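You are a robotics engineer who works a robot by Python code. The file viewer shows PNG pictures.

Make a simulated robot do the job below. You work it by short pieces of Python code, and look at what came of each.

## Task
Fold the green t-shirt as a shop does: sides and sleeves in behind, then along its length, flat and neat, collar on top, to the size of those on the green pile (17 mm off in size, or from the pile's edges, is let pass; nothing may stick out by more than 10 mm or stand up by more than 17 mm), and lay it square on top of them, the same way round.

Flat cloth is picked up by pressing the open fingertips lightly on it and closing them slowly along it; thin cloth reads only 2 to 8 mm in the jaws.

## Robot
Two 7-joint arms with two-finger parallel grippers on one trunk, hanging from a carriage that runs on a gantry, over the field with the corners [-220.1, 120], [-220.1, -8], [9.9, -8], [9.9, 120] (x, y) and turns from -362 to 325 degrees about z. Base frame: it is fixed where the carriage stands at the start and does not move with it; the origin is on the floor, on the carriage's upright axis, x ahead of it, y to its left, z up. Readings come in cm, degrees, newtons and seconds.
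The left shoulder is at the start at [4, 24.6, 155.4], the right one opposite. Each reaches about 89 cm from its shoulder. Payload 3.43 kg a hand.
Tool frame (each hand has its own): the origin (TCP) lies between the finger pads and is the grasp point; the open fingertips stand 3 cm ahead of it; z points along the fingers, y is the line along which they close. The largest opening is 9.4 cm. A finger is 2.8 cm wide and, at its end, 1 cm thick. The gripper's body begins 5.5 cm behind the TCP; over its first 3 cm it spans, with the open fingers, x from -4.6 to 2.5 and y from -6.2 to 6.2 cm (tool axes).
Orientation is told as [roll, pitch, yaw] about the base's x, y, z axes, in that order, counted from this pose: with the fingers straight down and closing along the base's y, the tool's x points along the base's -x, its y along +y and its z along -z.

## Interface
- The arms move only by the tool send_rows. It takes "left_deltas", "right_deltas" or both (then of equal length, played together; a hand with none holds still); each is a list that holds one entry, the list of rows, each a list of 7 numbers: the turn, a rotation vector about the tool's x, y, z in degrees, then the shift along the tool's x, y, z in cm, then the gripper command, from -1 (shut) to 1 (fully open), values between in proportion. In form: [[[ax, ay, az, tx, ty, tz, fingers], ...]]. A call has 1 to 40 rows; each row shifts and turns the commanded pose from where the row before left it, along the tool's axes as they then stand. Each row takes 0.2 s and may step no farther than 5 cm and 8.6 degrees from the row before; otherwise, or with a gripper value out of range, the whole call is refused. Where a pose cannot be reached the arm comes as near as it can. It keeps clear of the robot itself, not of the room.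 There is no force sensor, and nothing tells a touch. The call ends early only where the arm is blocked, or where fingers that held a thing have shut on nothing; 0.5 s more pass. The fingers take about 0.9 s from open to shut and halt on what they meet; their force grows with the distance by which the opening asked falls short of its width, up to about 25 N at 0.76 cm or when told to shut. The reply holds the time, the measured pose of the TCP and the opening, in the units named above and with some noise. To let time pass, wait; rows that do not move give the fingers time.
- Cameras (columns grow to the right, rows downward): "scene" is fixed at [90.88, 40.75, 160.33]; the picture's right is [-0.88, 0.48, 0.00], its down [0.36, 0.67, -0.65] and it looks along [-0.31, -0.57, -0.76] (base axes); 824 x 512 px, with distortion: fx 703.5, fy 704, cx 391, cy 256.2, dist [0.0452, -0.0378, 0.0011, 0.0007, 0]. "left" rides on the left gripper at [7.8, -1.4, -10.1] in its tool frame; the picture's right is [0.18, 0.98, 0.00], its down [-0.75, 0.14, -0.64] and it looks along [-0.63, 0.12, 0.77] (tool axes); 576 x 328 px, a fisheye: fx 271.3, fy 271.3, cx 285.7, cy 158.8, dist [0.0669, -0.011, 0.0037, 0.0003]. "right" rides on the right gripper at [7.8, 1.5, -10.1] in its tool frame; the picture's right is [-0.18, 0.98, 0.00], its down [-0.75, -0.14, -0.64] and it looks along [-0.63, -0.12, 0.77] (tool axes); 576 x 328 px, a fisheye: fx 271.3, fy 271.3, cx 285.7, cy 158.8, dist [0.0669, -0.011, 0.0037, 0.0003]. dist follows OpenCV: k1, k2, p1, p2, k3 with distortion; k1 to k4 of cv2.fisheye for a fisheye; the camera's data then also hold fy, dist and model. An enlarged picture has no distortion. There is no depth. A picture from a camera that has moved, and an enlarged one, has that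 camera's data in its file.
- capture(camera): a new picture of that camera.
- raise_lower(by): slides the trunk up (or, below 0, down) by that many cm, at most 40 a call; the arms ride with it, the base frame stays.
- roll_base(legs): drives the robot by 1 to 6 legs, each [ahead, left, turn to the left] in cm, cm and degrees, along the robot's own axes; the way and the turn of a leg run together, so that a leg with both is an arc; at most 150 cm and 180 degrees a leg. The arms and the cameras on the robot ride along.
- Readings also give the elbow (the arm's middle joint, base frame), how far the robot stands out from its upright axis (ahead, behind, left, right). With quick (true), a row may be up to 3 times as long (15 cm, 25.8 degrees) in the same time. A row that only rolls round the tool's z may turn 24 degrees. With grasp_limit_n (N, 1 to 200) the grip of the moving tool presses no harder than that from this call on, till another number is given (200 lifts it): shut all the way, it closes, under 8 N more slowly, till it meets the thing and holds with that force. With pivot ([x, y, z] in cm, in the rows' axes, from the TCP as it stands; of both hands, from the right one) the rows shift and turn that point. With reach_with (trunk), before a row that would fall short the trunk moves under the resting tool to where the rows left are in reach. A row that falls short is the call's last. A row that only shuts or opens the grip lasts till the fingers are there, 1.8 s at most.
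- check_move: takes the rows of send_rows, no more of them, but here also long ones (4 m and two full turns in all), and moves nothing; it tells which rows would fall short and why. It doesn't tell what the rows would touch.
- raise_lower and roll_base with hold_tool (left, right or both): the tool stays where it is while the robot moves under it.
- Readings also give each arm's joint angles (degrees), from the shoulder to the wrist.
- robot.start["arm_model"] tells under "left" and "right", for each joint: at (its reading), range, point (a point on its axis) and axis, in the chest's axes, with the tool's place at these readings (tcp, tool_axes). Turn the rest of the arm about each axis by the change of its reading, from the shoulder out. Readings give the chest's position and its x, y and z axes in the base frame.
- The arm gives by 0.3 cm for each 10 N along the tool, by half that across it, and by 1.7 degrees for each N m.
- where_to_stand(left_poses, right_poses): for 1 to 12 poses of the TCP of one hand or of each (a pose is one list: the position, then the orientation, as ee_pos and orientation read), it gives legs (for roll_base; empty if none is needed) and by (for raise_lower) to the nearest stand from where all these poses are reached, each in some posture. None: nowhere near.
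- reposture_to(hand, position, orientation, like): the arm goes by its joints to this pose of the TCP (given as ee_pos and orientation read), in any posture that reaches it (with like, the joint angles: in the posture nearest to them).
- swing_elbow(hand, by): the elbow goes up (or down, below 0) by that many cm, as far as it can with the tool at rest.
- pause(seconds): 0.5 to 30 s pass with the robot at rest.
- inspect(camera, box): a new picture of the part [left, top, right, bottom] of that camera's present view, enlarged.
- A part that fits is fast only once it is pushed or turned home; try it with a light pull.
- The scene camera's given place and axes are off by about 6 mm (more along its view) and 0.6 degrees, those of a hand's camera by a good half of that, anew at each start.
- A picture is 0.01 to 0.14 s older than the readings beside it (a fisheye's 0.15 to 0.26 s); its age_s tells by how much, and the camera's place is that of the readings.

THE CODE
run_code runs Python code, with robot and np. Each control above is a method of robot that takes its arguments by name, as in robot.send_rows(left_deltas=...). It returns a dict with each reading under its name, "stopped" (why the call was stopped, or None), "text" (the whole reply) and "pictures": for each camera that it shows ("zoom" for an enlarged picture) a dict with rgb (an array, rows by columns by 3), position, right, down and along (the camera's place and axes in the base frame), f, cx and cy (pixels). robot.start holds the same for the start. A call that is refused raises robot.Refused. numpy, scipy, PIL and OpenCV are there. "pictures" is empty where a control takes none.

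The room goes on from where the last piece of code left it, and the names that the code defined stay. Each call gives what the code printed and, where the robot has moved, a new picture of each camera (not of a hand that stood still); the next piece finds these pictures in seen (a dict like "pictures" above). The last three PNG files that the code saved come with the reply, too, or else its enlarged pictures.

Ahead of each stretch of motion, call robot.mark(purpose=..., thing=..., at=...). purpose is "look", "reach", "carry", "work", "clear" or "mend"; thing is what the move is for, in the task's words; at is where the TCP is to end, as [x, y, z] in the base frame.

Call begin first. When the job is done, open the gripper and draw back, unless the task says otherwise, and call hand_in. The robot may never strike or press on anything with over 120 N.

Request:
begin()

```text
The code runs in /workdir/runs/start0.
time: 0.0
left_ee_pos: [54.66, 22.79, 108.56]
left_orientation: [0.0, -0.1, 0.1]
left_grip_width: 9.39
left_joint angles: [20.0, -0.6, -2.5, 79.5, 2.1, -99.5, 0.5]
left_elbow: [18.5, 24.1, 124.7]
right_ee_pos: [50.48, -30.26, 105.96]
right_orientation: [0.0, 0.0, 0.1]
right_grip_width: 9.39
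right_joint angles: [12.8, 1.4, 7.2, 85.0, -1.8, -97.9, -5.7]
right_elbow: [14.5, -25.8, 123.1]
trunk travel left (down, up): [-70.7, 7.4]
robot x, y, heading: [-0.12, -0.37, 0.2]
stands out: [59.0, 9.0, 30.0, 36.0]
chest position: [-0.0, -0.0, 155.43]
chest axes: [[1.0, 0.0, 0.0], [0.0, 1.0, 0.0], [0.0, 0.0, 1.0]]
at 0 s; pictures: scene, right, left
```

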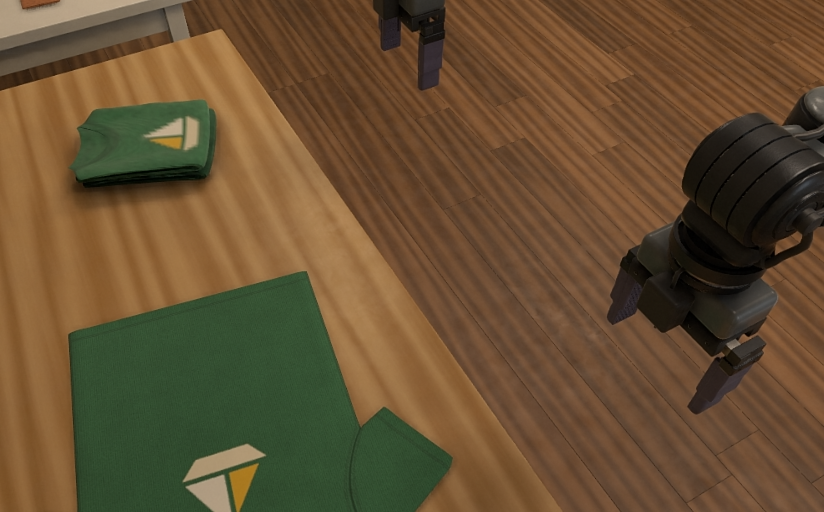

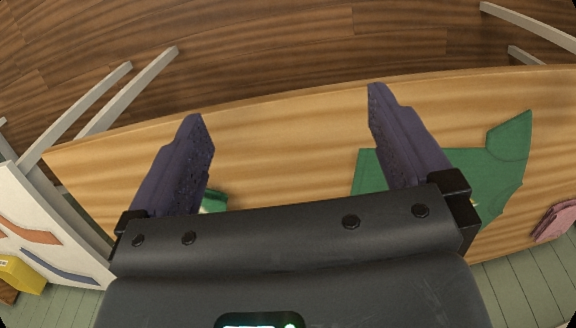

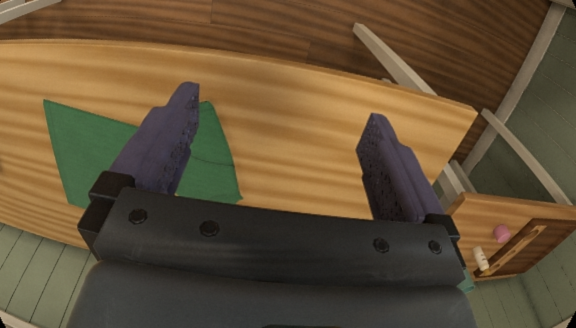

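```python
import json
from PIL import Image
s=robot.start
for k,v in s.items():
    if k=='pictures':
        for c,p in v.items():
            print(c,{a:(b if a!='rgb' else b.shape) for a,b in p.items()})
    else: print(k,v)
for c in ['scene','left','right']:
    im=Image.fromarray(s['pictures'][c]['rgb']); im=im.resize((im.width*2,im.height*2),Image.LANCZOS); im.save(f'{c}0.png')
```

```text
stopped None
text time: 0.0
left_ee_pos: [54.66, 22.79, 108.56]
left_orientation: [0.0, -0.1, 0.1]
left_grip_width: 9.39
left_joint angles: [20.0, -0.6, -2.5, 79.5, 2.1, -99.5, 0.5]
left_elbow: [18.5, 24.1, 124.7]
right_ee_pos: [50.48, -30.26, 105.96]
right_orientation: [0.0, 0.0, 0.1]
right_grip_width: 9.39
right_joint angles: [12.8, 1.4, 7.2, 85.0, -1.8, -97.9, -5.7]
right_elbow: [14.5, -25.8, 123.1]
trunk travel left (down, up): [-70.7, 7.4]
robot x, y, heading: [-0.12, -0.37, 0.2]
stands out: [59.0, 9.0, 30.0, 36.0]
chest position: [-0.0, -0.0, 155.43]
chest axes: [[1.0, 0.0, 0.0], [0.0, 1.0, 0.0], [0.0, 0.0, 1.0]]
time 0.0
left_ee_pos [54.66, 22.79, 108.56]
left_orientation [0.0, -0.1, 0.1]
left_grip_width 9.39
left_joint angles [20.0, -0.6, -2.5, 79.5, 2.1, -99.5, 0.5]
left_elbow [18.5, 24.1, 124.7]
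right_ee_pos [50.48, -30.26, 105.96]
right_orientation [0.0, 0.0, 0.1]
right_grip_width 9.39
right_joint angles [12.8, 1.4, 7.2, 85.0, -1.8, -97.9, -5.7]
right_elbow [14.5, -25.8, 123.1]
trunk travel left (down, up) [-70.7, 7.4]
robot x, y, heading [-0.12, -0.37, 0.2]
stands out [59.0, 9.0, 30.0, 36.0]
chest position [-0.0, -0.0, 155.43]
chest axes [[1.0, 0.0, 0.0], [0.0, 1.0, 0.0], [0.0, 0.0, 1.0]]
scene {'position': array([ 90.88,  40.75, 160.33]), 'right': array([-0.8793,  0.4762,  0.    ]), 'down': array([ 0.3613,  0.667 , -0.6516]), 'along': array([-0.3103, -0.573 , -0.7586]), 'f': 703.5, 'cx': 391.0, 'cy': 256.2, 'fy': 704.0, 'dist': array([ 0.0452, -0.0378,  0.0011,  0.0007,  0.    ]), 'model': 'radial', 'age_s': 0.072, 'rgb': (512, 824, 3)}
right {'position': array([ 42.71, -28.82, 116.15]), 'right': array([1.814e-01, 9.834e-01, 5.000e-04]), 'down': array([ 0.7539, -0.1394,  0.642 ]), 'along': array([ 0.6315, -0.1161, -0.7667]), 'f': 271.3, 'cx': 285.7, 'cy': 158.8, 'fy': 271.3, 'dist': array([ 0.0669, -0.011 ,  0.0037,  0.0003]), 'model': 'fisheye', 'age_s': 0.215, 'rgb': (328, 576, 3)}
left {'position': array([ 46.86,  21.32, 118.64]), 'right': array([-1.872e-01,  9.823e-01, -6.000e-04]), 'down': array([0.7523, 0.1438, 0.6429]), 'along': array([ 0.6317,  0.1199, -0.7659]), 'f': 271.3, 'cx': 285.7, 'cy': 158.8, 'fy': 271.3, 'dist': array([ 0.0669, -0.011 ,  0.0037,  0.0003]), 'model': 'fisheye', 'age_s': 0.193, 'rgb': (328, 576, 3)}
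arm_model {'left': {'at': [19.99, -0.58, -2.5, 79.53, 2.13, -99.45, 0.51], 'range': [[-66.0, 170.0], [-23.0, 147.0], [-147.0, 147.0], [2.0, 144.0], [-84.0, 84.0], [-115.0, 115.0], [-172.0, 172.0]], 'point': [[4.0, 17.32, 0.0], [4.0, 24.62, 0.0], [7.48, 24.51, -9.55], [18.52, 24.14, -30.76], [46.92, 22.87, -29.16], [54.63, 22.81, -27.87], [54.64, 22.8, -33.37]], 'axis': [[0.0, -1.0, 0.0], [0.9397, 0.0, 0.3419], [-0.3419, 0.0102, 0.9397], [-0.0444, -0.999, -0.0053], [-0.1656, 0.0021, 0.9862], [-0.0077, -1.0, 0.0008], [-0.0014, 0.0009, 1.0]], 'slides': [False, False, False, False, False, False, False], 'tcp': [54.66, 22.79, -46.87], 'tool_axes': [[-1.0, -0.0011, -0.0014], [-0.0011, 1.0, -0.0009], [0.0014, -0.0009, -1.0]]}, 'right': {'at': [12.84, 1.41, 7.23, 84.97, -1.76, -97.89, -5.68], 'range': [[-66.0, 170.0], [-23.0, 147.0], [-147.0, 147.0], [2.0, 144.0], [-84.0, 84.0], [-115.0, 115.0], [-172.0, 172.0]], 'point': [[4.0, -17.32, 0.0], [4.0, -24.62, 0.0], [6.26, -24.87, -9.9], [14.55, -25.85, -32.32], [42.78, -29.5, -31.54], [50.48, -30.26, -30.46], [50.48, -30.26, -35.96]], 'axis': [[0.0, -1.0, 0.0], [-0.975, 0.0, -0.2222], [0.2222, -0.0247, -0.9747], [-0.1281, -0.9917, -0.0041], [0.1366, -0.0135, -0.9905], [-0.098, -0.9952, 0.0001], [0.0, -0.0001, -1.0]], 'slides': [False, False, False, False, False, False, False], 'tcp': [50.48, -30.26, -49.46], 'tool_axes': [[-1.0, -0.0009, 0.0], [-0.0009, 1.0, -0.0001], [0.0, -0.0001, -1.0]]}}
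at 0 s; pictures: scene0.png, left0.png, right0.png
```

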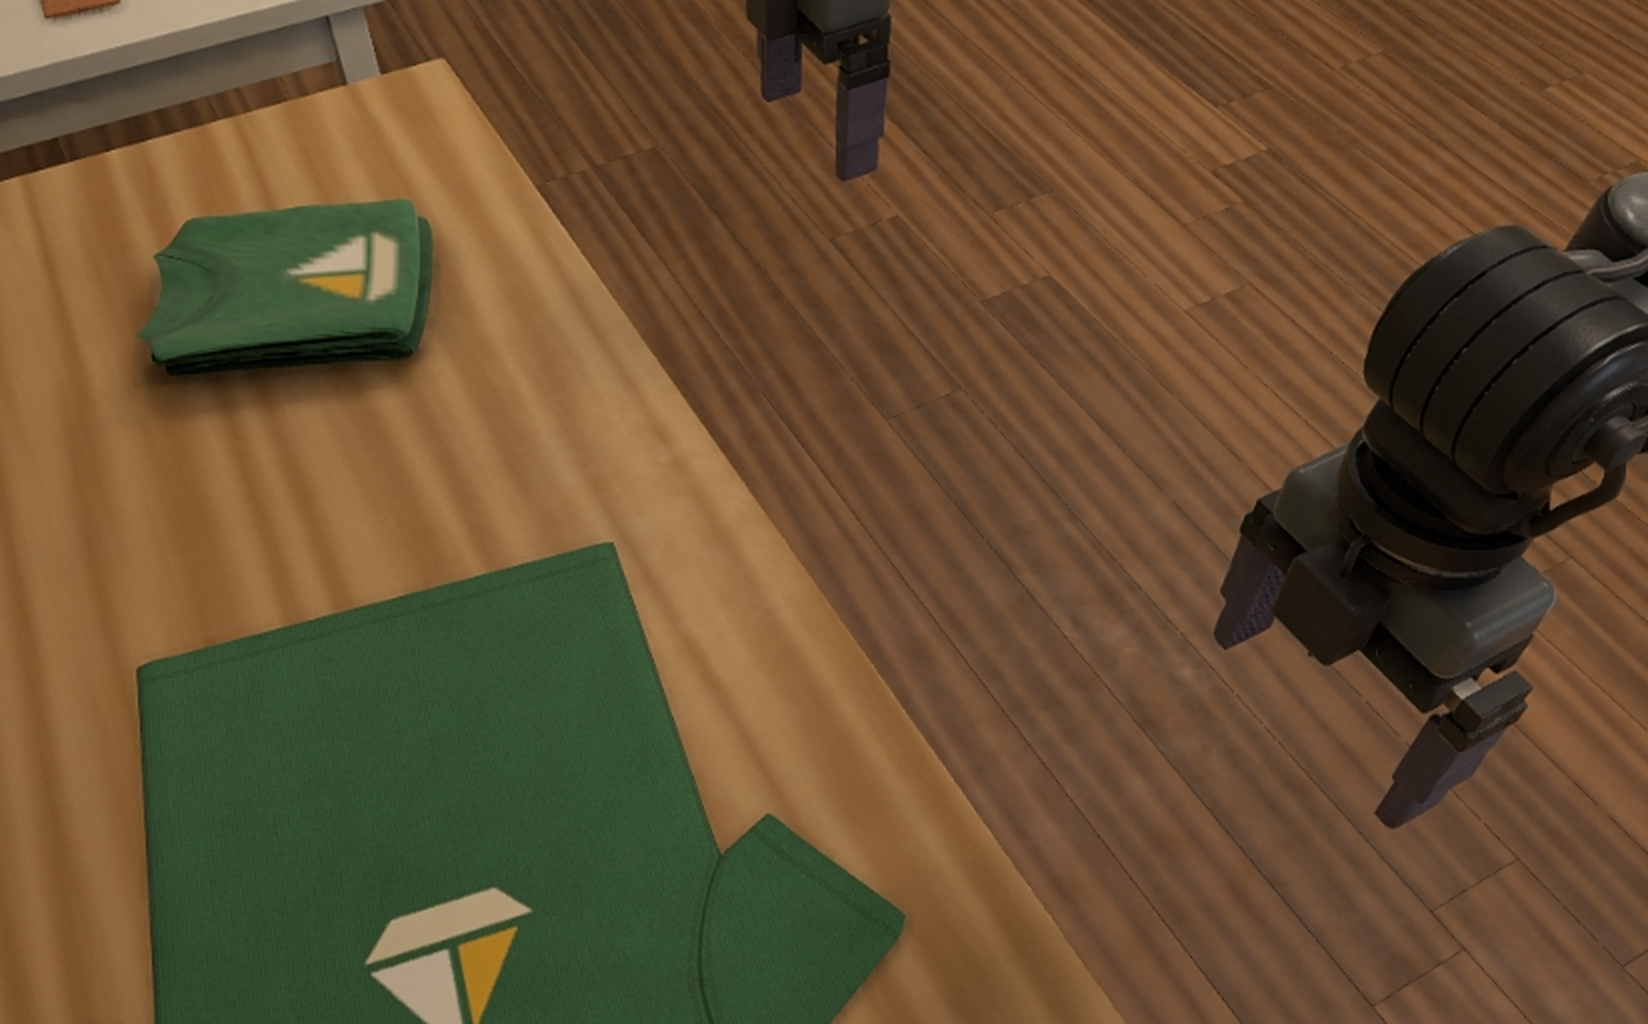

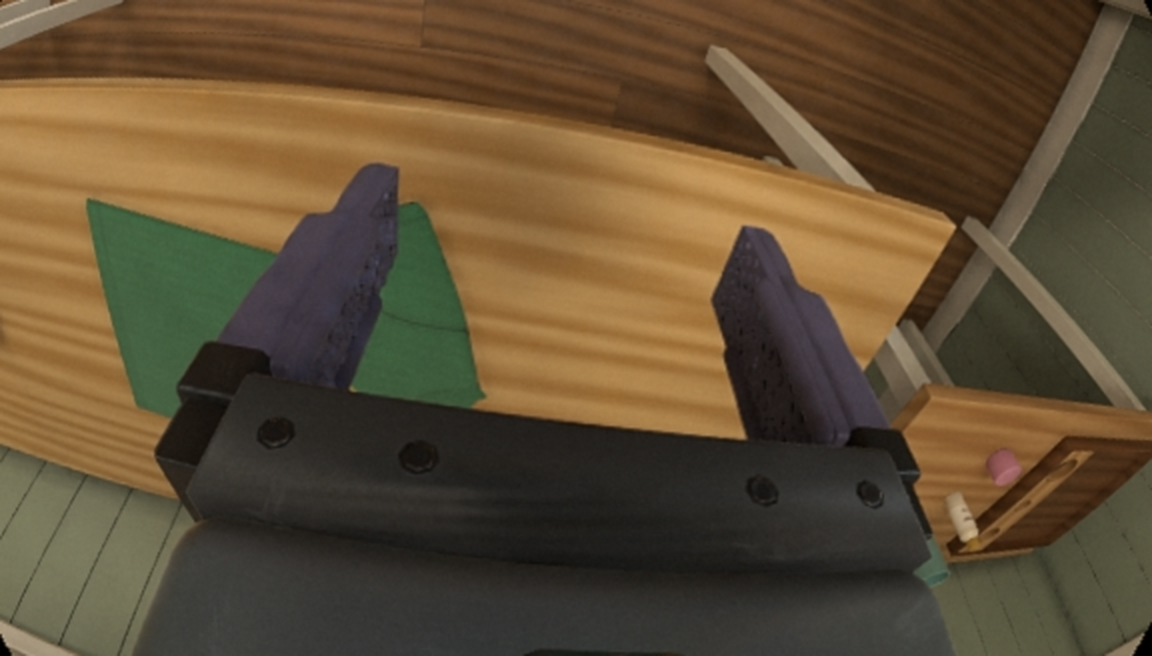

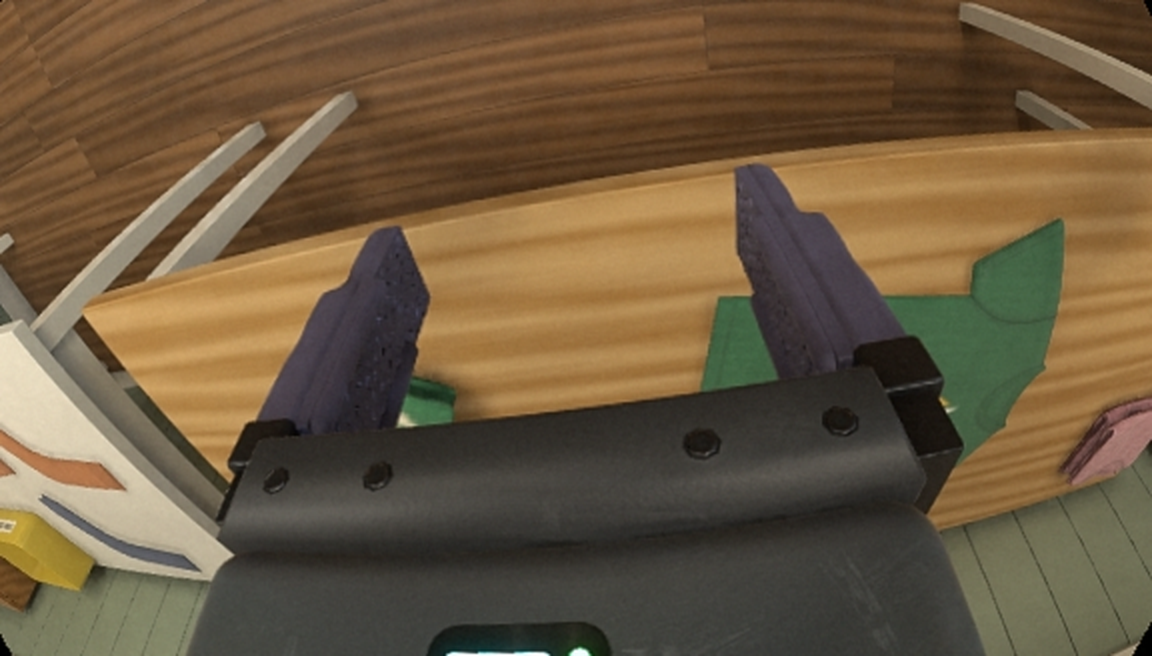

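```python
import cv2
from scipy.spatial.transform import Rotation as Rot
def ray(p,uv):
    uv=np.asarray(uv,float).reshape(-1,1,2)
    K=np.array([[p['f'],0,p['cx']],[0,p.get('fy',p['f']),p['cy']],[0,0,1]])
    m=p.get('model',None)
    if m=='fisheye': n=cv2.fisheye.undistortPoints(uv,K,np.array(p['dist'],float))
    elif m=='radial': n=cv2.undistortPoints(uv,K,np.array(p['dist'],float))
    else: n=cv2.undistortPoints(uv,K,np.zeros(5))
    n=n.reshape(-1,2)
    d=n[:,:1]*np.array(p['right'])+n[:,1:]*np.array(p['down'])+np.array(p['along'])
    return d/np.linalg.norm(d,axis=1,keepdims=True)
def proj(p,P):
    P=np.asarray(P,float).reshape(-1,3)-np.array(p['position'])
    c=np.stack([P@np.array(p['right']),P@np.array(p['down']),P@np.array(p['along'])],1)
    m=p.get('model',None); fy=p.get('fy',p['f'])
    if m=='fisheye':
        r=np.hypot(c[:,0],c[:,1]); th=np.arctan2(r,c[:,2]); k=p['dist']
        td=th*(1+k[0]*th**2+k[1]*th**4+k[2]*th**6+k[3]*th**8)
        x=c[:,0]/np.maximum(r,1e-9)*td; y=c[:,1]/np.maximum(r,1e-9)*td
        bad=th>1.5
    else:
        x=c[:,0]/c[:,2]; y=c[:,1]/c[:,2]; bad=(c[:,2]<=0)|(x*x+y*y>1.0)
        if m=='radial':
            k1,k2,p1,p2,k3=p['dist']; r2=x*x+y*y; f=1+k1*r2+k2*r2**2+k3*r2**3
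            x,y=x*f+2*p1*x*y+p2*(r2+2*x*x), y*f+p1*(r2+2*y*y)+2*p2*x*y
    o=np.stack([p['f']*x+p['cx'],fy*y+p['cy']],1); o[bad]=-1000
    return o
def onz(p,uv,z):
    d=ray(p,uv); o=np.array(p['position']); t=(z-o[2])/d[:,2]
    return o+d*t[:,None]
def tri(obs):
    A=np.zeros((3,3));b=np.zeros(3);L=[]
    for p,uv in obs:
        d=ray(p,uv)[0];o=np.array(p['position']);M=np.eye(3)-np.outer(d,d);A+=M;b+=M@o;L.append((M,o))
    X=np.linalg.solve(A,b)
    return X.round(2),[round(float(np.linalg.norm(M@(X-o))),2) for M,o in L]
P0=robot.start['pictures'];S,Lc,Rc=P0['scene'],P0['left'],P0['right']
print(tri([(S,(222,29.5)),(Rc,(41.5,153.5))]))
print(tri([(S,(306.3,271.3)),(Rc,(359.5,148.3)),(Lc,(43.5,99.5))]))
print(tri([(S,(384.5,407)),(Rc,(486.5,132))]))
print(tri([(S,(452.5,458)),(Rc,(531,109.5)),(Lc,(209,101))]))
print(tri([(S,(360,427)),(Rc,(486,147))]))
print(tri([(Rc,(522.5,184)),(Lc,(242.5,198.5))]))
```

```text
(array([ 60.54, -85.2 ,  82.24]), [1.03, 1.03])
(array([ 71.37, -21.46,  81.51]), [0.69, 0.26, 0.83])
(array([71.33,  2.49, 81.64]), [0.22, 0.22])
(array([67.78, 12.62, 81.61]), [0.58, 0.48, 0.65])
(array([75.1 ,  3.5 , 81.58]), [0.08, 0.08])
(array([90.05, 20.37, 80.96]), [0.18, 0.18])
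at 0 s; pictures: none, as the robot has not moved
```

```python
from PIL import ImageDraw
ZT=81.3
def top(p,z,x0,x1,y0,y1,s=10,grid=10,name=None,marks=()):
    # picture: up=+x, left=+y
    H=int((x1-x0)*s);W=int((y1-y0)*s)
    xs=x1-(np.arange(H)+.5)/s; ys=y1-(np.arange(W)+.5)/s
    X,Y=np.meshgrid(xs,ys,indexing='ij')
    uv=proj(p,np.stack([X.ravel(),Y.ravel(),np.full(X.size,z)],1)).astype(np.float32)
    im=cv2.remap(np.ascontiguousarray(p['rgb']),uv[:,0].reshape(H,W),uv[:,1].reshape(H,W),cv2.INTER_CUBIC)
    I=Image.fromarray(im).convert('RGB')
    if grid:
        d=ImageDraw.Draw(I,'RGBA')
        for x in np.arange(np.ceil(x0/grid)*grid,x1+.01,grid):
            d.line([(0,(x1-x)*s),(W,(x1-x)*s)],fill=(255,255,255,70)); d.text((2,(x1-x)*s+1),f'{x:.0f}',fill=(255,255,0,255))
        for y in np.arange(np.ceil(y0/grid)*grid,y1+.01,grid):
            d.line([((y1-y)*s,0),((y1-y)*s,H)],fill=(255,255,255,70)); d.text(((y1-y)*s+2,2),f'{y:.0f}',fill=(255,255,0,255))
        for m in marks:
            u,v=(y1-m[1])*s,(x1-m[0])*s; d.ellipse([u-3,v-3,u+3,v+3],outline=(255,0,0,255))
    if name: I.save(name)
    return I
top(S,81.5,50,140,-95,45,name='ts.png');top(Lc,81.5,50,140,-60,100,8,name='tl.png');top(Rc,81.5,50,140,-95,65,8,name='tr.png')
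```

```text
at 0 s; pictures: ts.png, tl.png, tr.png
```

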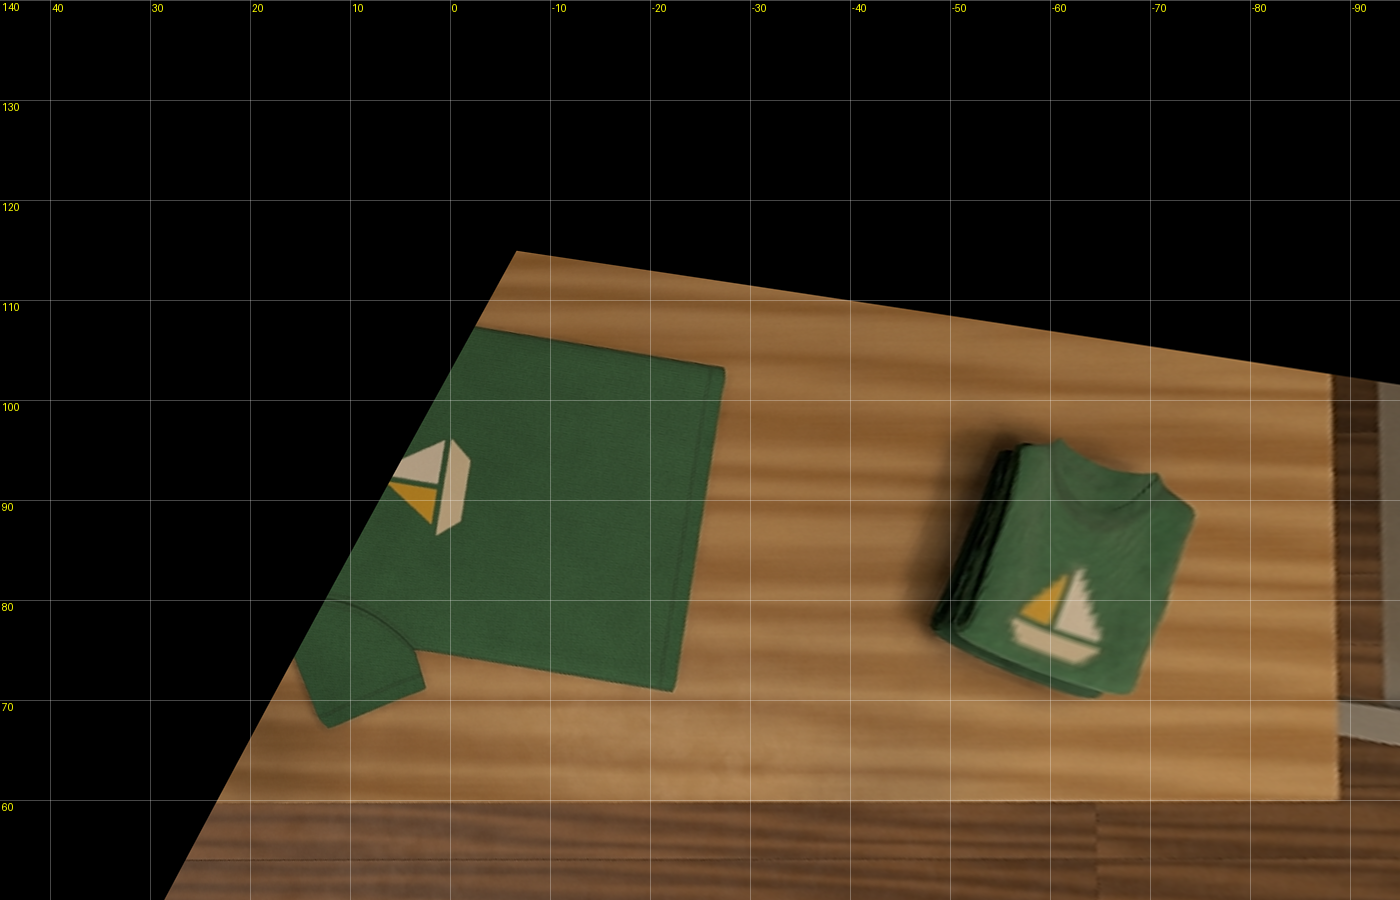

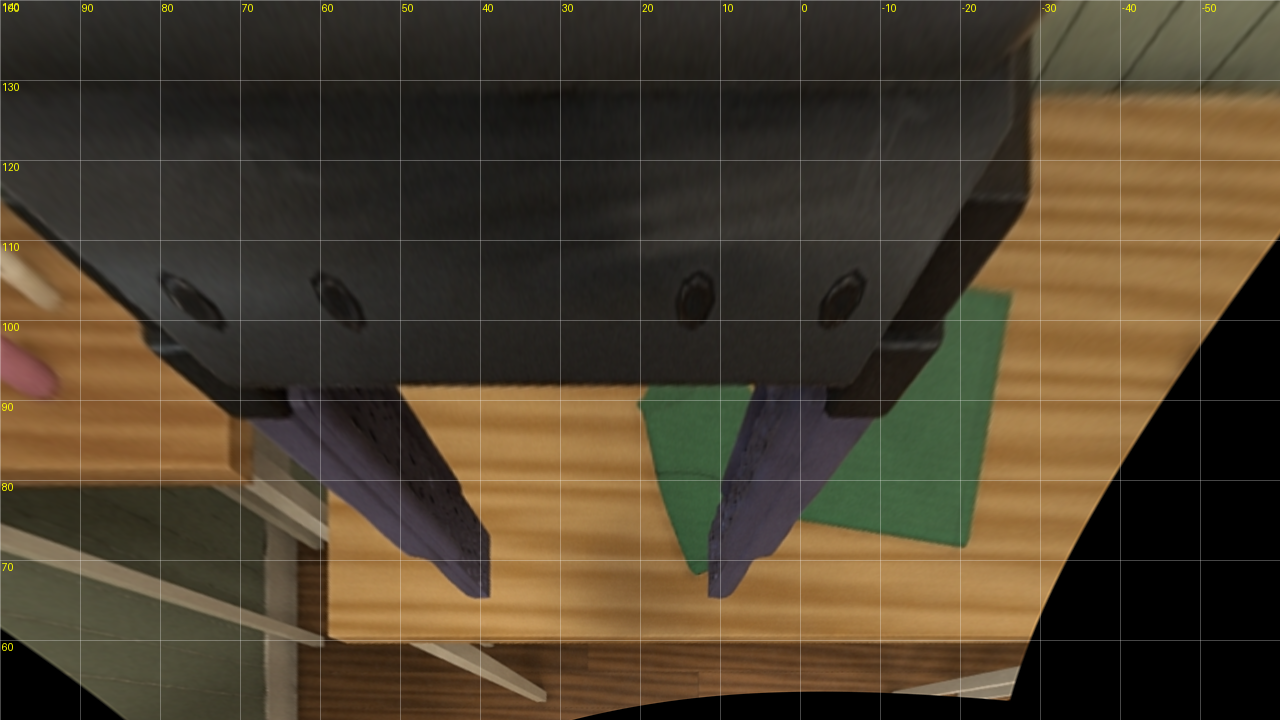

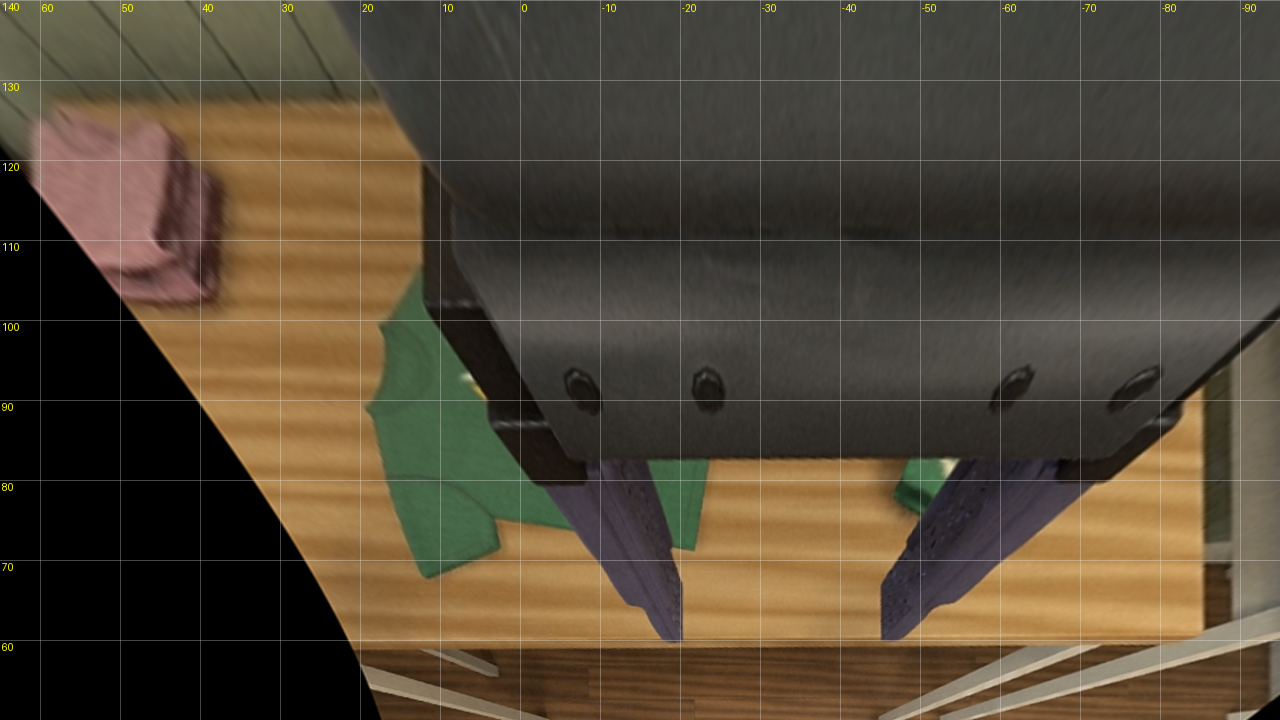

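```python
Z={}
for n,b in dict(pile=[55,80,235,200],hem=[250,250,370,330],slv=[330,390,470,500]).items():
    r=robot.inspect(camera='scene',box=b); Z[n]=r['pictures']['zoom']; print({k:(v if k!='rgb' else v.shape) for k,v in Z[n].items()})
```

```text
{'position': array([ 90.88,  40.75, 160.33]), 'right': array([-0.8793,  0.4762,  0.    ]), 'down': array([ 0.3613,  0.667 , -0.6516]), 'along': array([-0.3103, -0.573 , -0.7586]), 'f': 3006.2, 'cx': 1456.8, 'cy': 749.9, 'age_s': 0.072, 'rgb': (511, 824, 3)}
{'position': array([ 90.88,  40.75, 160.33]), 'right': array([-0.8793,  0.4762,  0.    ]), 'down': array([ 0.3613,  0.667 , -0.6516]), 'along': array([-0.3103, -0.573 , -0.7586]), 'f': 4500.0, 'cx': 929.3, 'cy': 39.8, 'age_s': 0.072, 'rgb': (511, 824, 3)}
{'position': array([ 90.88,  40.75, 160.33]), 'right': array([-0.8793,  0.4762,  0.    ]), 'down': array([ 0.3613,  0.667 , -0.6516]), 'along': array([-0.3103, -0.573 , -0.7586]), 'f': 3302.7, 'cx': 369.9, 'cy': -626.0, 'age_s': 0.072, 'rgb': (511, 824, 3)}
at 0 s; pictures: 002_zoom.png, 003_zoom.png, 004_zoom.png
```

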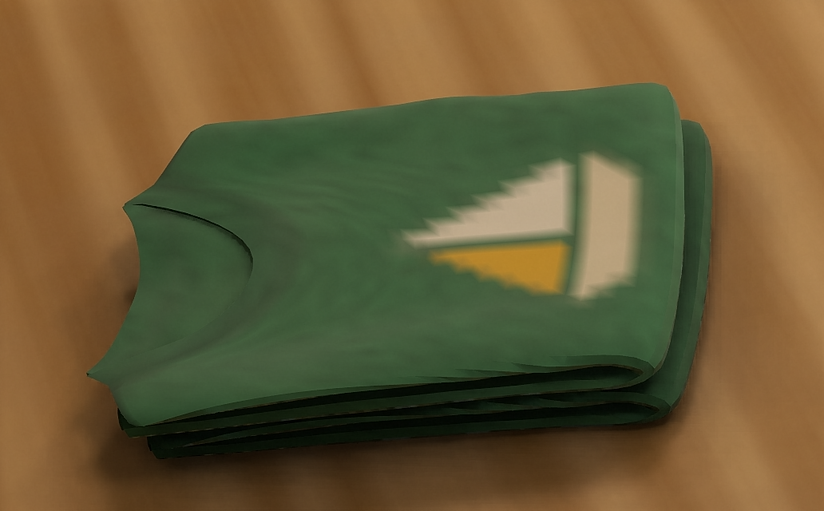

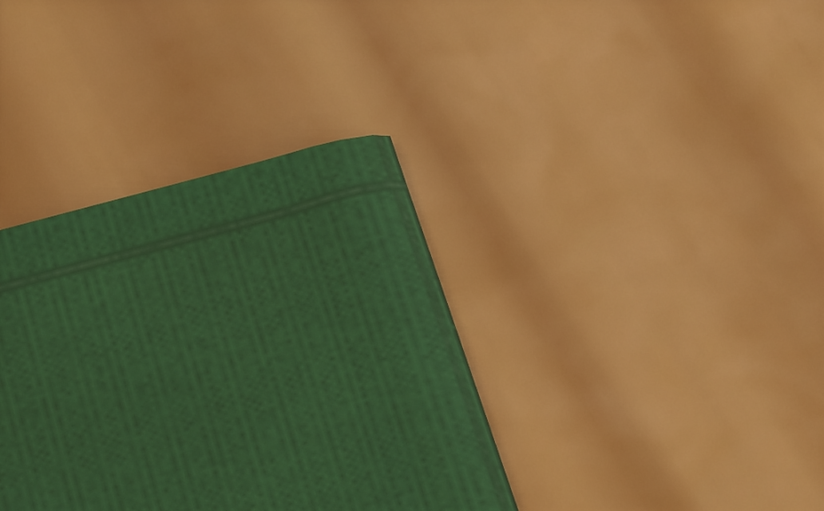

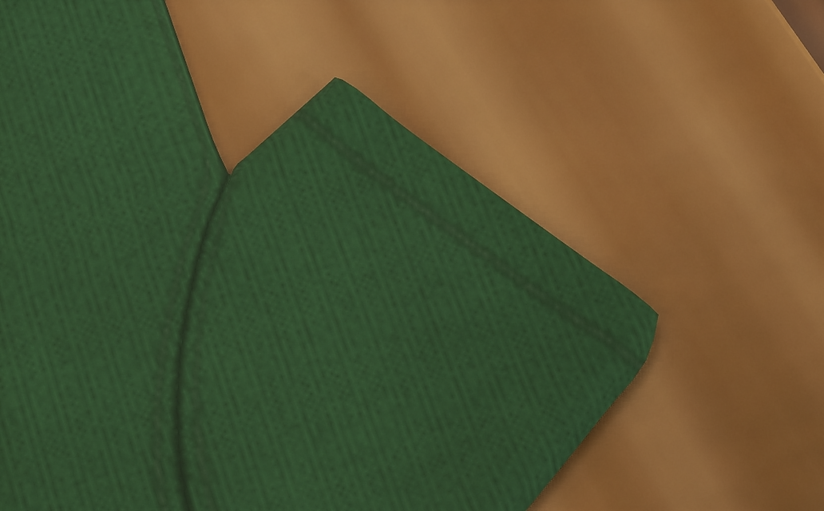

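```python
zp=Z['pile']
for z in (84.0,84.7,85.4):
    pts=onz(zp,[(123,207),(87,375),(200,126),(135,425),(668,86),(655,368),(450,98),(400,386)],z)[:,:2]
    print(z,pts.round(1).tolist())
    print('  width sh',np.linalg.norm(pts[2]-pts[3]).round(2),'fold',np.linalg.norm(pts[4]-pts[5]).round(2),'neck',np.linalg.norm(pts[0]-pts[1]).round(2),'len',np.linalg.norm((pts[0]+pts[1]-pts[4]-pts[5])/2).round(2),np.linalg.norm((pts[2]+pts[3]-pts[4]-pts[5])/2).round(2))
print('bottom',onz(zp,[(160,458),(660,423),(400,440)],81.5).round(1))
print('shirt',onz(S,[(306.3,271.3),(69,334),(360,427),(384.5,407),(452.5,458)],81.7).round(2))
top(zp,84.7,66,102,-78,-42,25,5,'tp.png')
print(robot.where_to_stand(left_poses=[[84.2,16.6,84.3,0,0,-98.8]],right_poses=[[78.3,-21.4,84.3,0,0,81.2]]))
```

```text
84.0 [[92.6, -67.0], [96.0, -57.6], [88.7, -70.7], [95.0, -54.0], [71.1, -64.2], [77.1, -47.9], [79.2, -67.7], [85.8, -51.5]]
  width sh 17.86 fold 17.41 neck 9.94 len 21.14 18.85
84.7 [[92.6, -66.0], [95.9, -56.7], [88.7, -69.7], [95.0, -53.2], [71.3, -63.2], [77.3, -47.1], [79.3, -66.7], [85.9, -50.6]]
  width sh 17.7 fold 17.25 neck 9.85 len 20.95 18.68
85.4 [[92.6, -65.0], [95.9, -55.8], [88.8, -68.7], [94.9, -52.3], [71.5, -62.3], [77.4, -46.3], [79.5, -65.7], [85.9, -49.8]]
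  width sh 17.54 fold 17.09 neck 9.76 len 20.75 18.5
bottom [[ 94.7 -54.8  81.5]
 [ 77.5 -47.7  81.5]
 [ 86.5 -51.5  81.5]]
shirt [[ 70.86 -21.95  81.7 ]
 [103.08 -27.12  81.7 ]
 [ 75.06   3.62  81.7 ]
 [ 71.18   2.66  81.7 ]
 [ 67.26  12.34  81.7 ]]
{'stopped': None, 'text': 'legs: None\nby: None', 'legs': None, 'by': None, 'pictures': {}}
at 0 s; pictures: scene, tp.png
```

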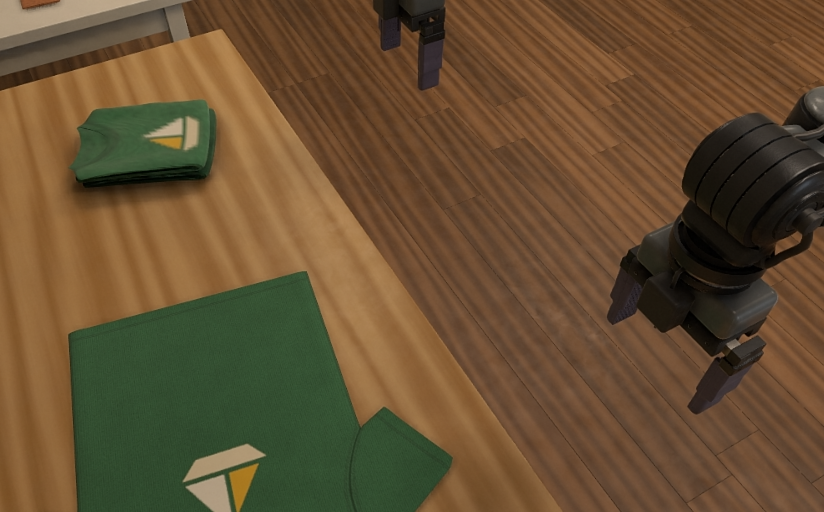

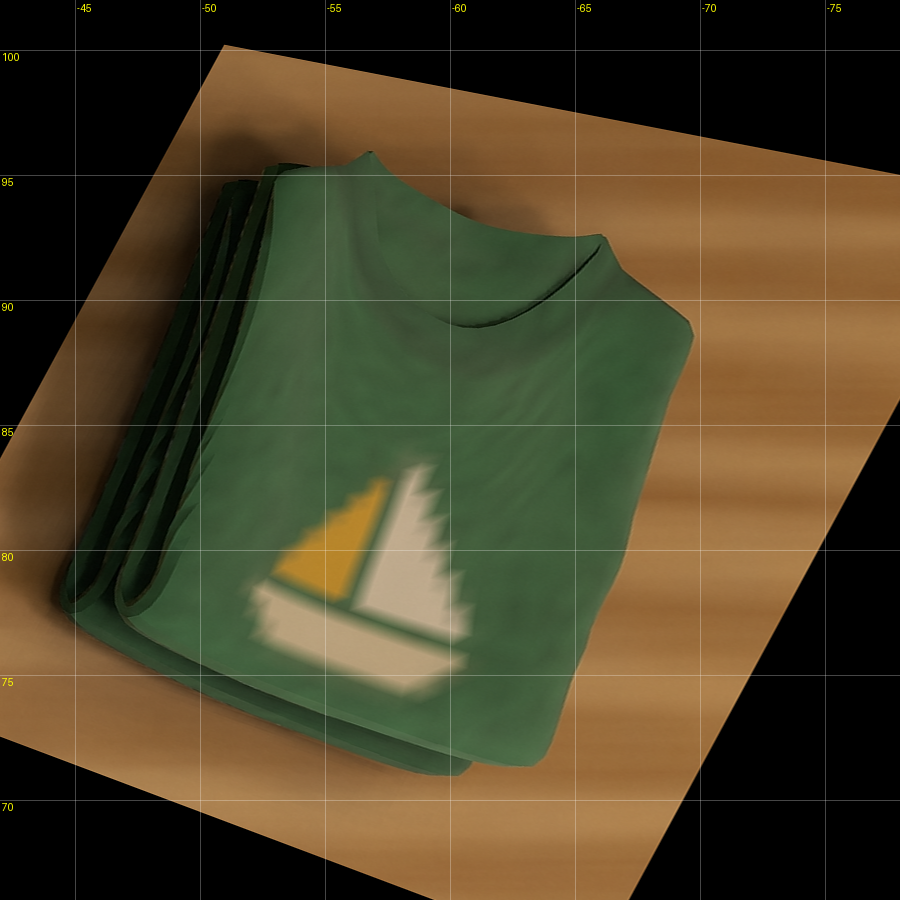

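```python
from scipy.optimize import least_squares
AM=robot.start['arm_model']
R0=np.diag([-1.,1,-1])
def Rrpy(o): return Rot.from_euler('xyz',o,degrees=True).as_matrix()@R0
def rpy(R): return Rot.from_matrix(R@R0.T).as_euler('xyz',degrees=True)
def fk(h,q):
    m=AM[h];R=np.eye(3);t=np.zeros(3);pts=[]
    for i in range(7):
        a=np.array(m['axis'][i]);p=np.array(m['point'][i]);pts.append(R@p+t)
        Ri=Rot.from_rotvec(a/np.linalg.norm(a)*np.radians(q[i]-m['at'][i])).as_matrix()
        t=R@(p-Ri@p)+t;R=R@Ri
    return R@np.array(m['tcp'])+t,R@np.array(m['tool_axes']).T,pts
def ik(h,pos,R,base,q0=None,w=0.01):
    # base=(x,y,heading,chest z)
    Rb=Rot.from_euler('z',base[2],degrees=True).as_matrix()
    p=Rb.T@(np.array(pos)-[base[0],base[1],base[3]]);Rt=Rb.T@R
    rg=np.array(AM[h]['range']);q0=np.array(q0 if q0 is not None else [60,5,0,50,0,-100,0],float)
    q0=np.clip(q0,rg[:,0]+1.1,rg[:,1]-1.1)
    def f(q):
        a,b,_=fk(h,q);return np.r_[a-p,Rot.from_matrix(b@Rt.T).as_rotvec()*30,(q-q0)*w*0.1]
    s=least_squares(f,q0,bounds=(rg[:,0]+1,rg[:,1]-1))
    e=f(s.x);return s.x.round(0),round(float(np.linalg.norm(e[:3])),2),round(float(np.degrees(np.linalg.norm(e[3:6])/30)),1)
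for cz in (104,110,116,122):
    b=(9.9,-2,-8.8,cz)
    print(cz,ik('left',[84.2,16.6,84.3],Rrpy([0,0,-98.8]),b),ik('right',[78.3,-21.4,84.3],Rrpy([0,0,81.2]),b))
for dx in (0,-1,-2,-3,-4,-6,-8):
    r=robot.where_to_stand(left_poses=[[84.2+dx,16.6,84.3,0,0,-98.8]],right_poses=[[78.3+dx,-21.4,84.3,0,0,81.2]]);print(dx,r['legs'],r['by'])
```

```text
104 (array([  70.,    4.,   16.,   37.,  -41., -111.,  -60.]), 0.0, 0.0) (array([  74.,  -12.,    4.,   29.,  -30., -105.,  -51.]), 0.0, 0.0)
110 (array([  67.,    6.,   12.,   34.,  -42., -104.,  -59.]), 0.0, 0.0) (array([ 70., -11.,   0.,  26., -28., -98., -52.]), 0.0, 0.0)
116 (array([ 65.,   7.,   6.,  28., -38., -94., -61.]), 0.0, 0.0) (array([ 69., -10.,  -4.,  20., -20., -89., -58.]), 0.0, 0.0)
122 (array([ 64.,   7.,   0.,  20., -26., -84., -71.]), 0.0, 0.0) (array([ 69., -13.,  -5.,  10.,  -0., -79., -76.]), 0.49, 0.6)
0 None None
-1 None None
-2 None None
-3 None None
-4 [[9.92, -7.7, 0.0]] -50.0
-6 [[9.92, 0.0, 0.0]] -50.0
-8 [[9.92, 0.0, 0.0]] -50.0
at 0 s; pictures: scene
```

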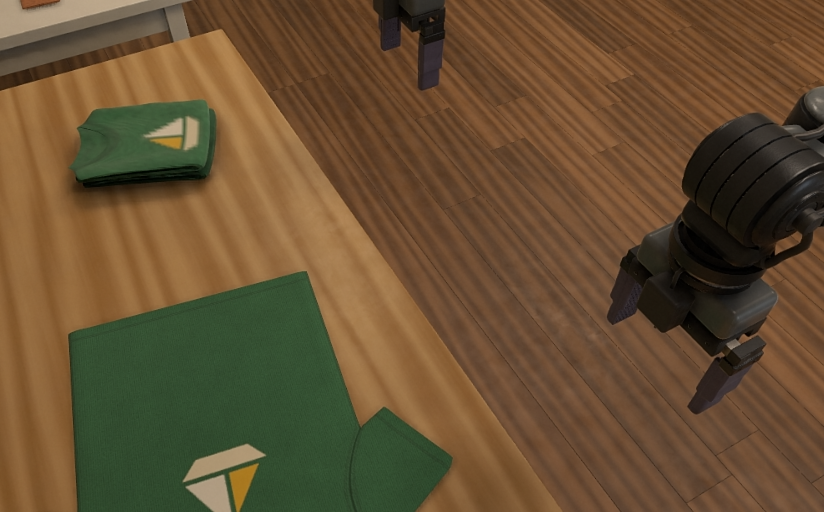

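```python
from scipy.spatial.transform import Slerp
ST={'r':robot.start}; CMD={}; GR={'left':1.0,'right':1.0}
def gw(w): return float(np.clip(-1+2*w/9.4,-1,1))
def meas(h,r=None):
    r=r or ST['r']; return np.array(r[h+'_ee_pos'],float),Rrpy(r[h+'_orientation'])
def sync():
    for h in ('left','right'): CMD[h]=meas(h)
def show(r):
    ST['r']=r
    print('t',r['time'],'stopped',r['stopped'],'chest',r['chest position'],'base',r['robot x, y, heading'])
    for h in ('left','right'): print(' ',h,r[h+'_ee_pos'],r[h+'_orientation'],'w',r[h+'_grip_width'],'q',r[h+'_joint angles'])
def rows_from(h,poses,start=None):
    p,R=start or CMD[h]; out=[]
    for (p2,R2,g) in poses:
        out.append([float(x) for x in np.r_[np.degrees(Rot.from_matrix(R.T@R2).as_rotvec()),R.T@(np.array(p2)-p),g]]); p,R=np.array(p2,float),R2
    return out
def ease(n):
    v=np.minimum(1,np.minimum(np.arange(n)+.7,n-np.arange(n)-.3)/2.5); return np.cumsum(v)/v.sum()
def line(h,p2,R2=None,g=None,n=10,start=None,g0=None):
    p,R=start or CMD[h]; R2=R if R2 is None else R2; g0=GR[h] if g0 is None else g0; g=g0 if g is None else g
    sl=Slerp([0,1],Rot.from_matrix([R,R2]))
    return [(p+(np.array(p2,float)-p)*s,sl(min(s,1)).as_matrix(),g0+(g-g0)*min(s,1)) for s in ease(n)]
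def go(check=False,**kw):
    a={h+'_deltas':[rows_from(h,kw[h])] for h in ('left','right') if h in kw}
    ex={k:v for k,v in kw.items() if k not in ('left','right')}
    if check:
        r=robot.check_move(**a); print(r['text']); return r
    r=robot.send_rows(**a,**ex); show(r)
    for h in ('left','right'):
        if h in kw:
            CMD[h]=(np.array(kw[h][-1][0],float),kw[h][-1][1]); GR[h]=kw[h][-1][2]
            print('  err',h,(meas(h)[0]-CMD[h][0]).round(2))
    if r['stopped']: print(r['text'])
    return r
al=np.radians(9.5); eu=np.array([np.sin(al),np.cos(al)]); ev=np.array([np.cos(al),-np.sin(al)]); H0=np.array([87.3,-24.0])
gR=H0+1.7*eu-9.0*ev; gL=H0+39.8*eu-9.0*ev; print(gR,gL)
robot.mark(purpose='reach',thing='green t-shirt',at=[float(gR[0]),float(gR[1]),84.3])
r=robot.roll_base(legs=[[9.8,-4.0,-7.0]]); show(r); sync()
L=line('left',[*gL,126],Rrpy([0,0,-99.5]),gw(4.2),n=16); Rr=line('right',[*gR,126],Rrpy([0,0,80.5]),gw(4.2),n=16)
go(check=True,left=L,right=Rr)
```

```text
[ 78.70401052 -20.83788602] [84.9923243  16.73959539]
t 1.5 stopped None chest [9.42, -4.62, 155.43] base [9.43, -4.65, -6.9]
  left [66.36, 11.65, 108.56] [0.0, -0.1, -6.6] w 9.39 q [20.0, -0.6, -2.5, 79.5, 2.1, -99.5, 0.5]
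  right [56.04, -40.56, 105.97] [0.0, 0.0, -6.6] w 9.39 q [12.8, 1.4, 7.2, 85.0, -1.8, -97.9, -5.7]
right hand would fall short: row 4, 5, 6, 7, 8, 9, 10, 11, 12, 13, 14, 15, 16 (row 4: the arm would meet the robot's body; short by 0.8 cm and 2.0 degrees; another posture of the arm reaches the last pose; with reach_with the robot looks for a place from which the rows are in reach)
at 1 s; pictures: scene, right, left
```

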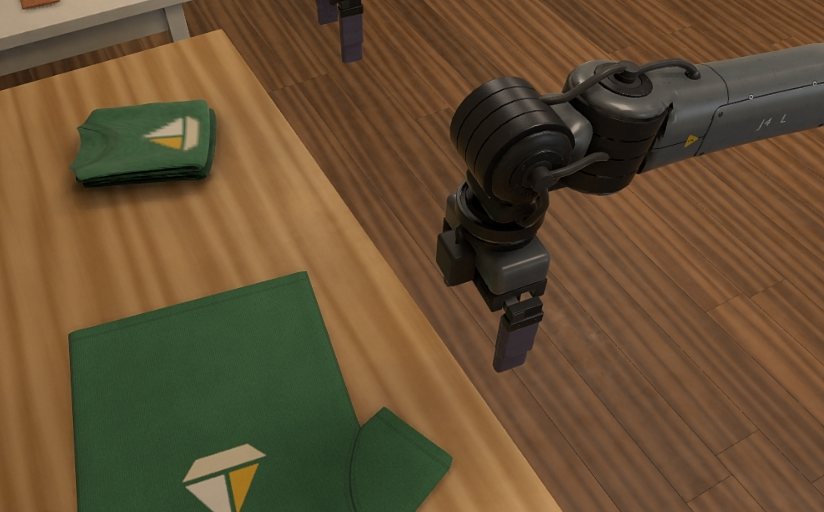

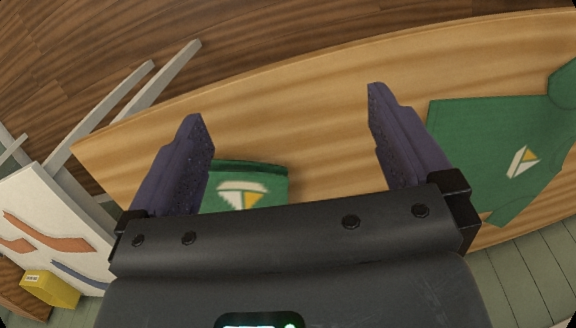

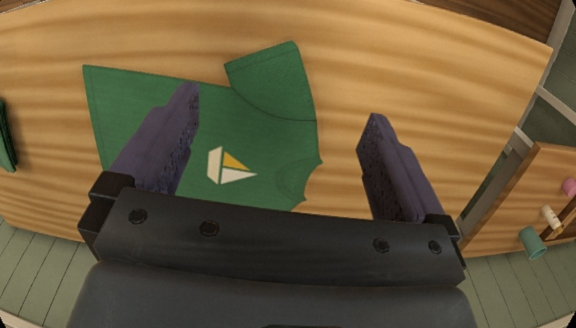

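```python
def bez(h,ctrl,R2=None,g=None,n=16,start=None,g0=None):
    p,R=start or CMD[h]; R2=R if R2 is None else R2; g0=GR[h] if g0 is None else g0; g=g0 if g is None else g
    sl=Slerp([0,1],Rot.from_matrix([R,R2])); C=np.array([p]+[np.array(c,float) for c in ctrl])
    def B(t):
        c=C.copy()
        while len(c)>1: c=c[:-1]*(1-t)+c[1:]*t
        return c[0]
    ts=np.linspace(0,1,200); pts=np.array([B(t) for t in ts]); d=np.r_[0,np.cumsum(np.linalg.norm(np.diff(pts,axis=0),axis=1))]; d/=d[-1]
    return [(B(np.interp(s,d,ts)),sl(min(s,1)).as_matrix(),g0+(g-g0)*min(s,1)) for s in ease(n)]
P1=dict(seen)
for c in ([68,-40,118],[74,-40,122]):
    Rr=bez('right',[c,[*gR,126]],Rrpy([0,0,80.5]),gw(4.2),n=16)
    go(check=True,left=L,right=Rr)
top(P1['left'],81.5,58,125,-35,35,14,5,'tl.png',marks=[gL,gR]);top(P1['right'],81.5,58,125,-80,35,10,5,'tr.png',marks=[gL,gR])
```

```text
every row is in reach
every row is in reach
at 1 s; pictures: scene, tl.png, tr.png
```

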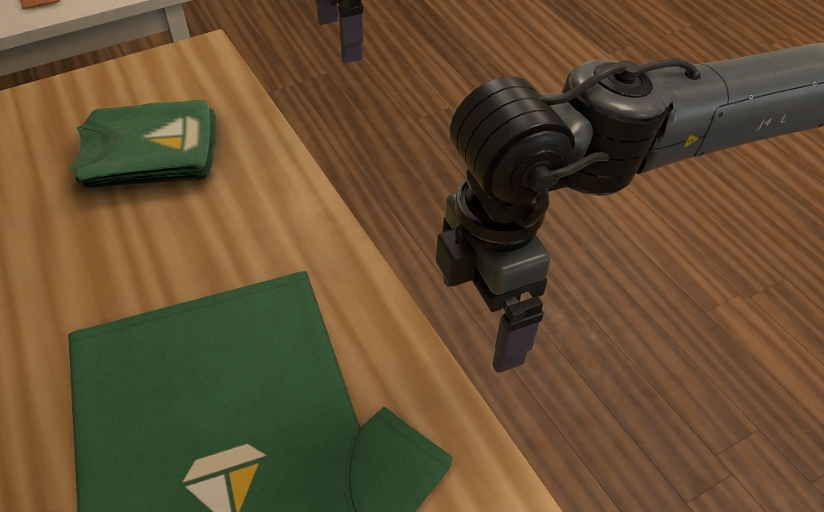

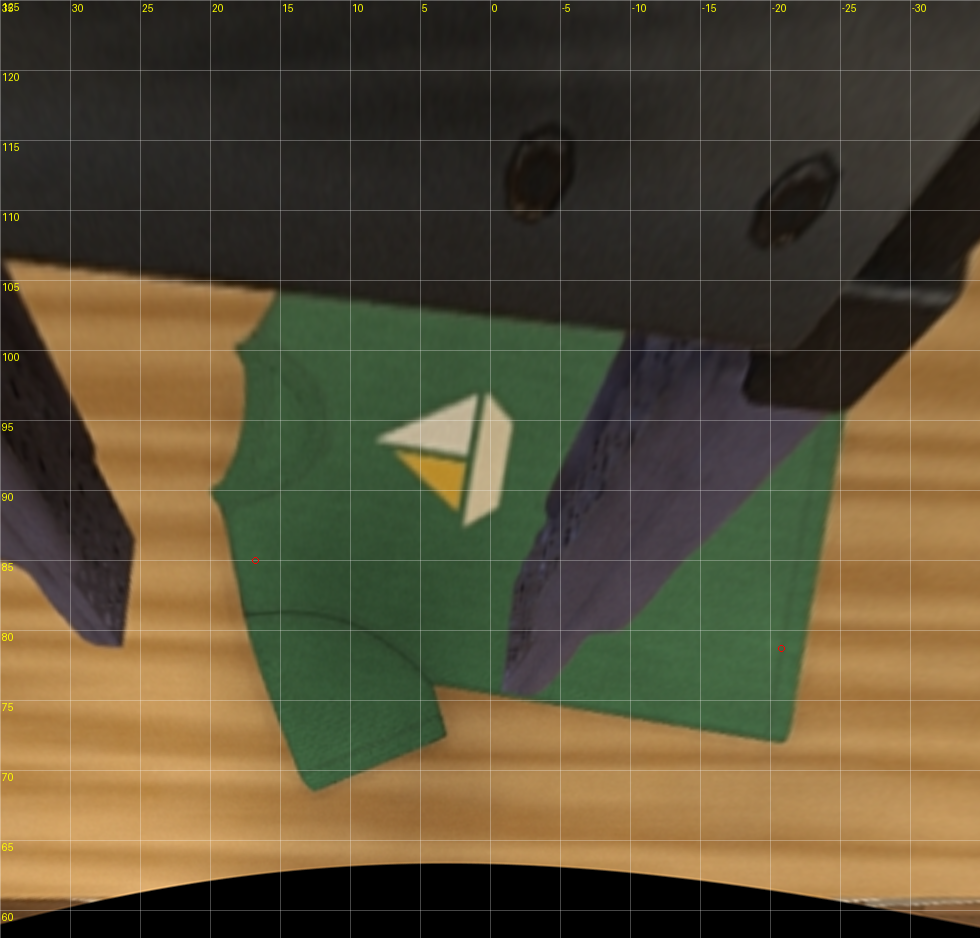

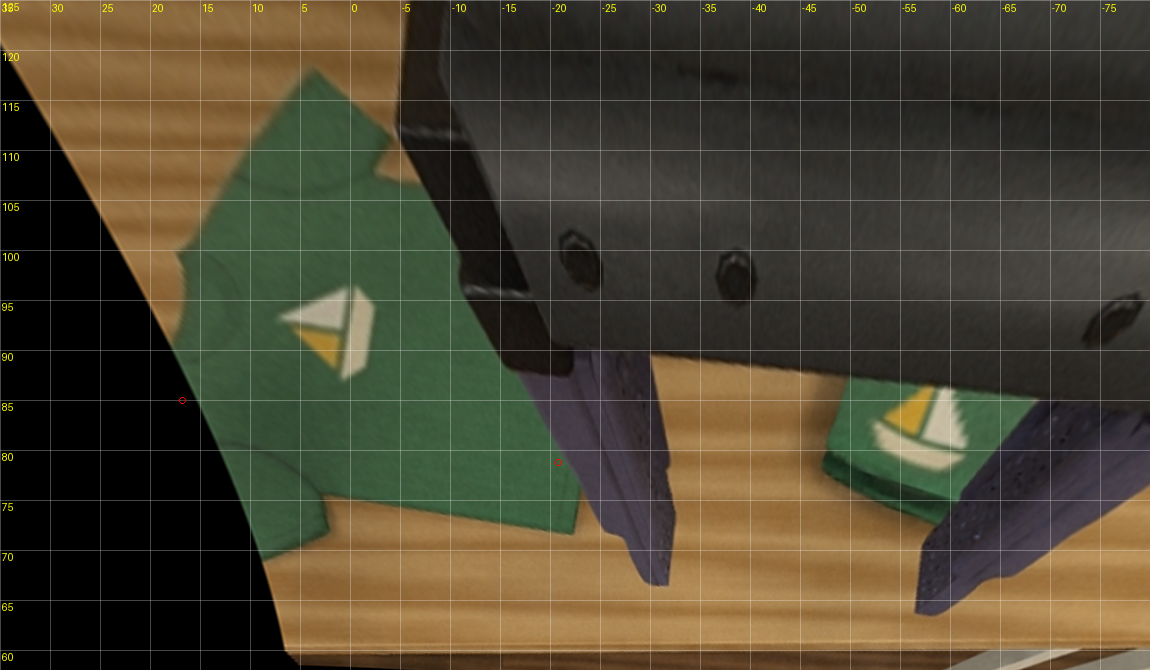

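```python
Rr=bez('right',[[68,-40,118],[*gR,126]],Rrpy([0,0,80.5]),gw(4.2),n=16)
r=go(left=L,right=Rr)
P2={c:robot.capture(camera=c)['pictures'][c] for c in ('left','right','scene')}
r=robot.raise_lower(by=-32); show(r); sync()
```

```text
t 7.5 stopped None chest [9.47, -4.63, 155.4] base [9.48, -4.66, -6.9]
  left [85.06, 16.72, 125.98] [-0.1, -0.1, -99.6] w 4.29 q [75.0, 7.1, 0.8, 12.3, -24.9, -87.3, -75.2]
  right [78.73, -20.86, 126.02] [0.1, 0.0, 80.5] w 4.29 q [67.4, -12.1, -4.2, 26.1, -9.7, -94.2, -64.7]
  err left [ 0.07 -0.02 -0.02]
  err right [ 0.03 -0.02  0.02]
t 12.0 stopped None chest [9.47, -4.63, 123.5] base [9.48, -4.66, -6.9]
  left [85.05, 16.73, 94.01] [-0.1, 0.0, -99.6] w 4.29 q [74.9, 7.1, 0.7, 12.5, -25.0, -87.3, -75.0]
  right [78.69, -20.86, 94.07] [0.0, 0.0, 80.4] w 4.29 q [67.0, -12.1, -4.3, 26.8, -8.9, -94.4, -65.4]
at 12 s; pictures: scene, right, left
```

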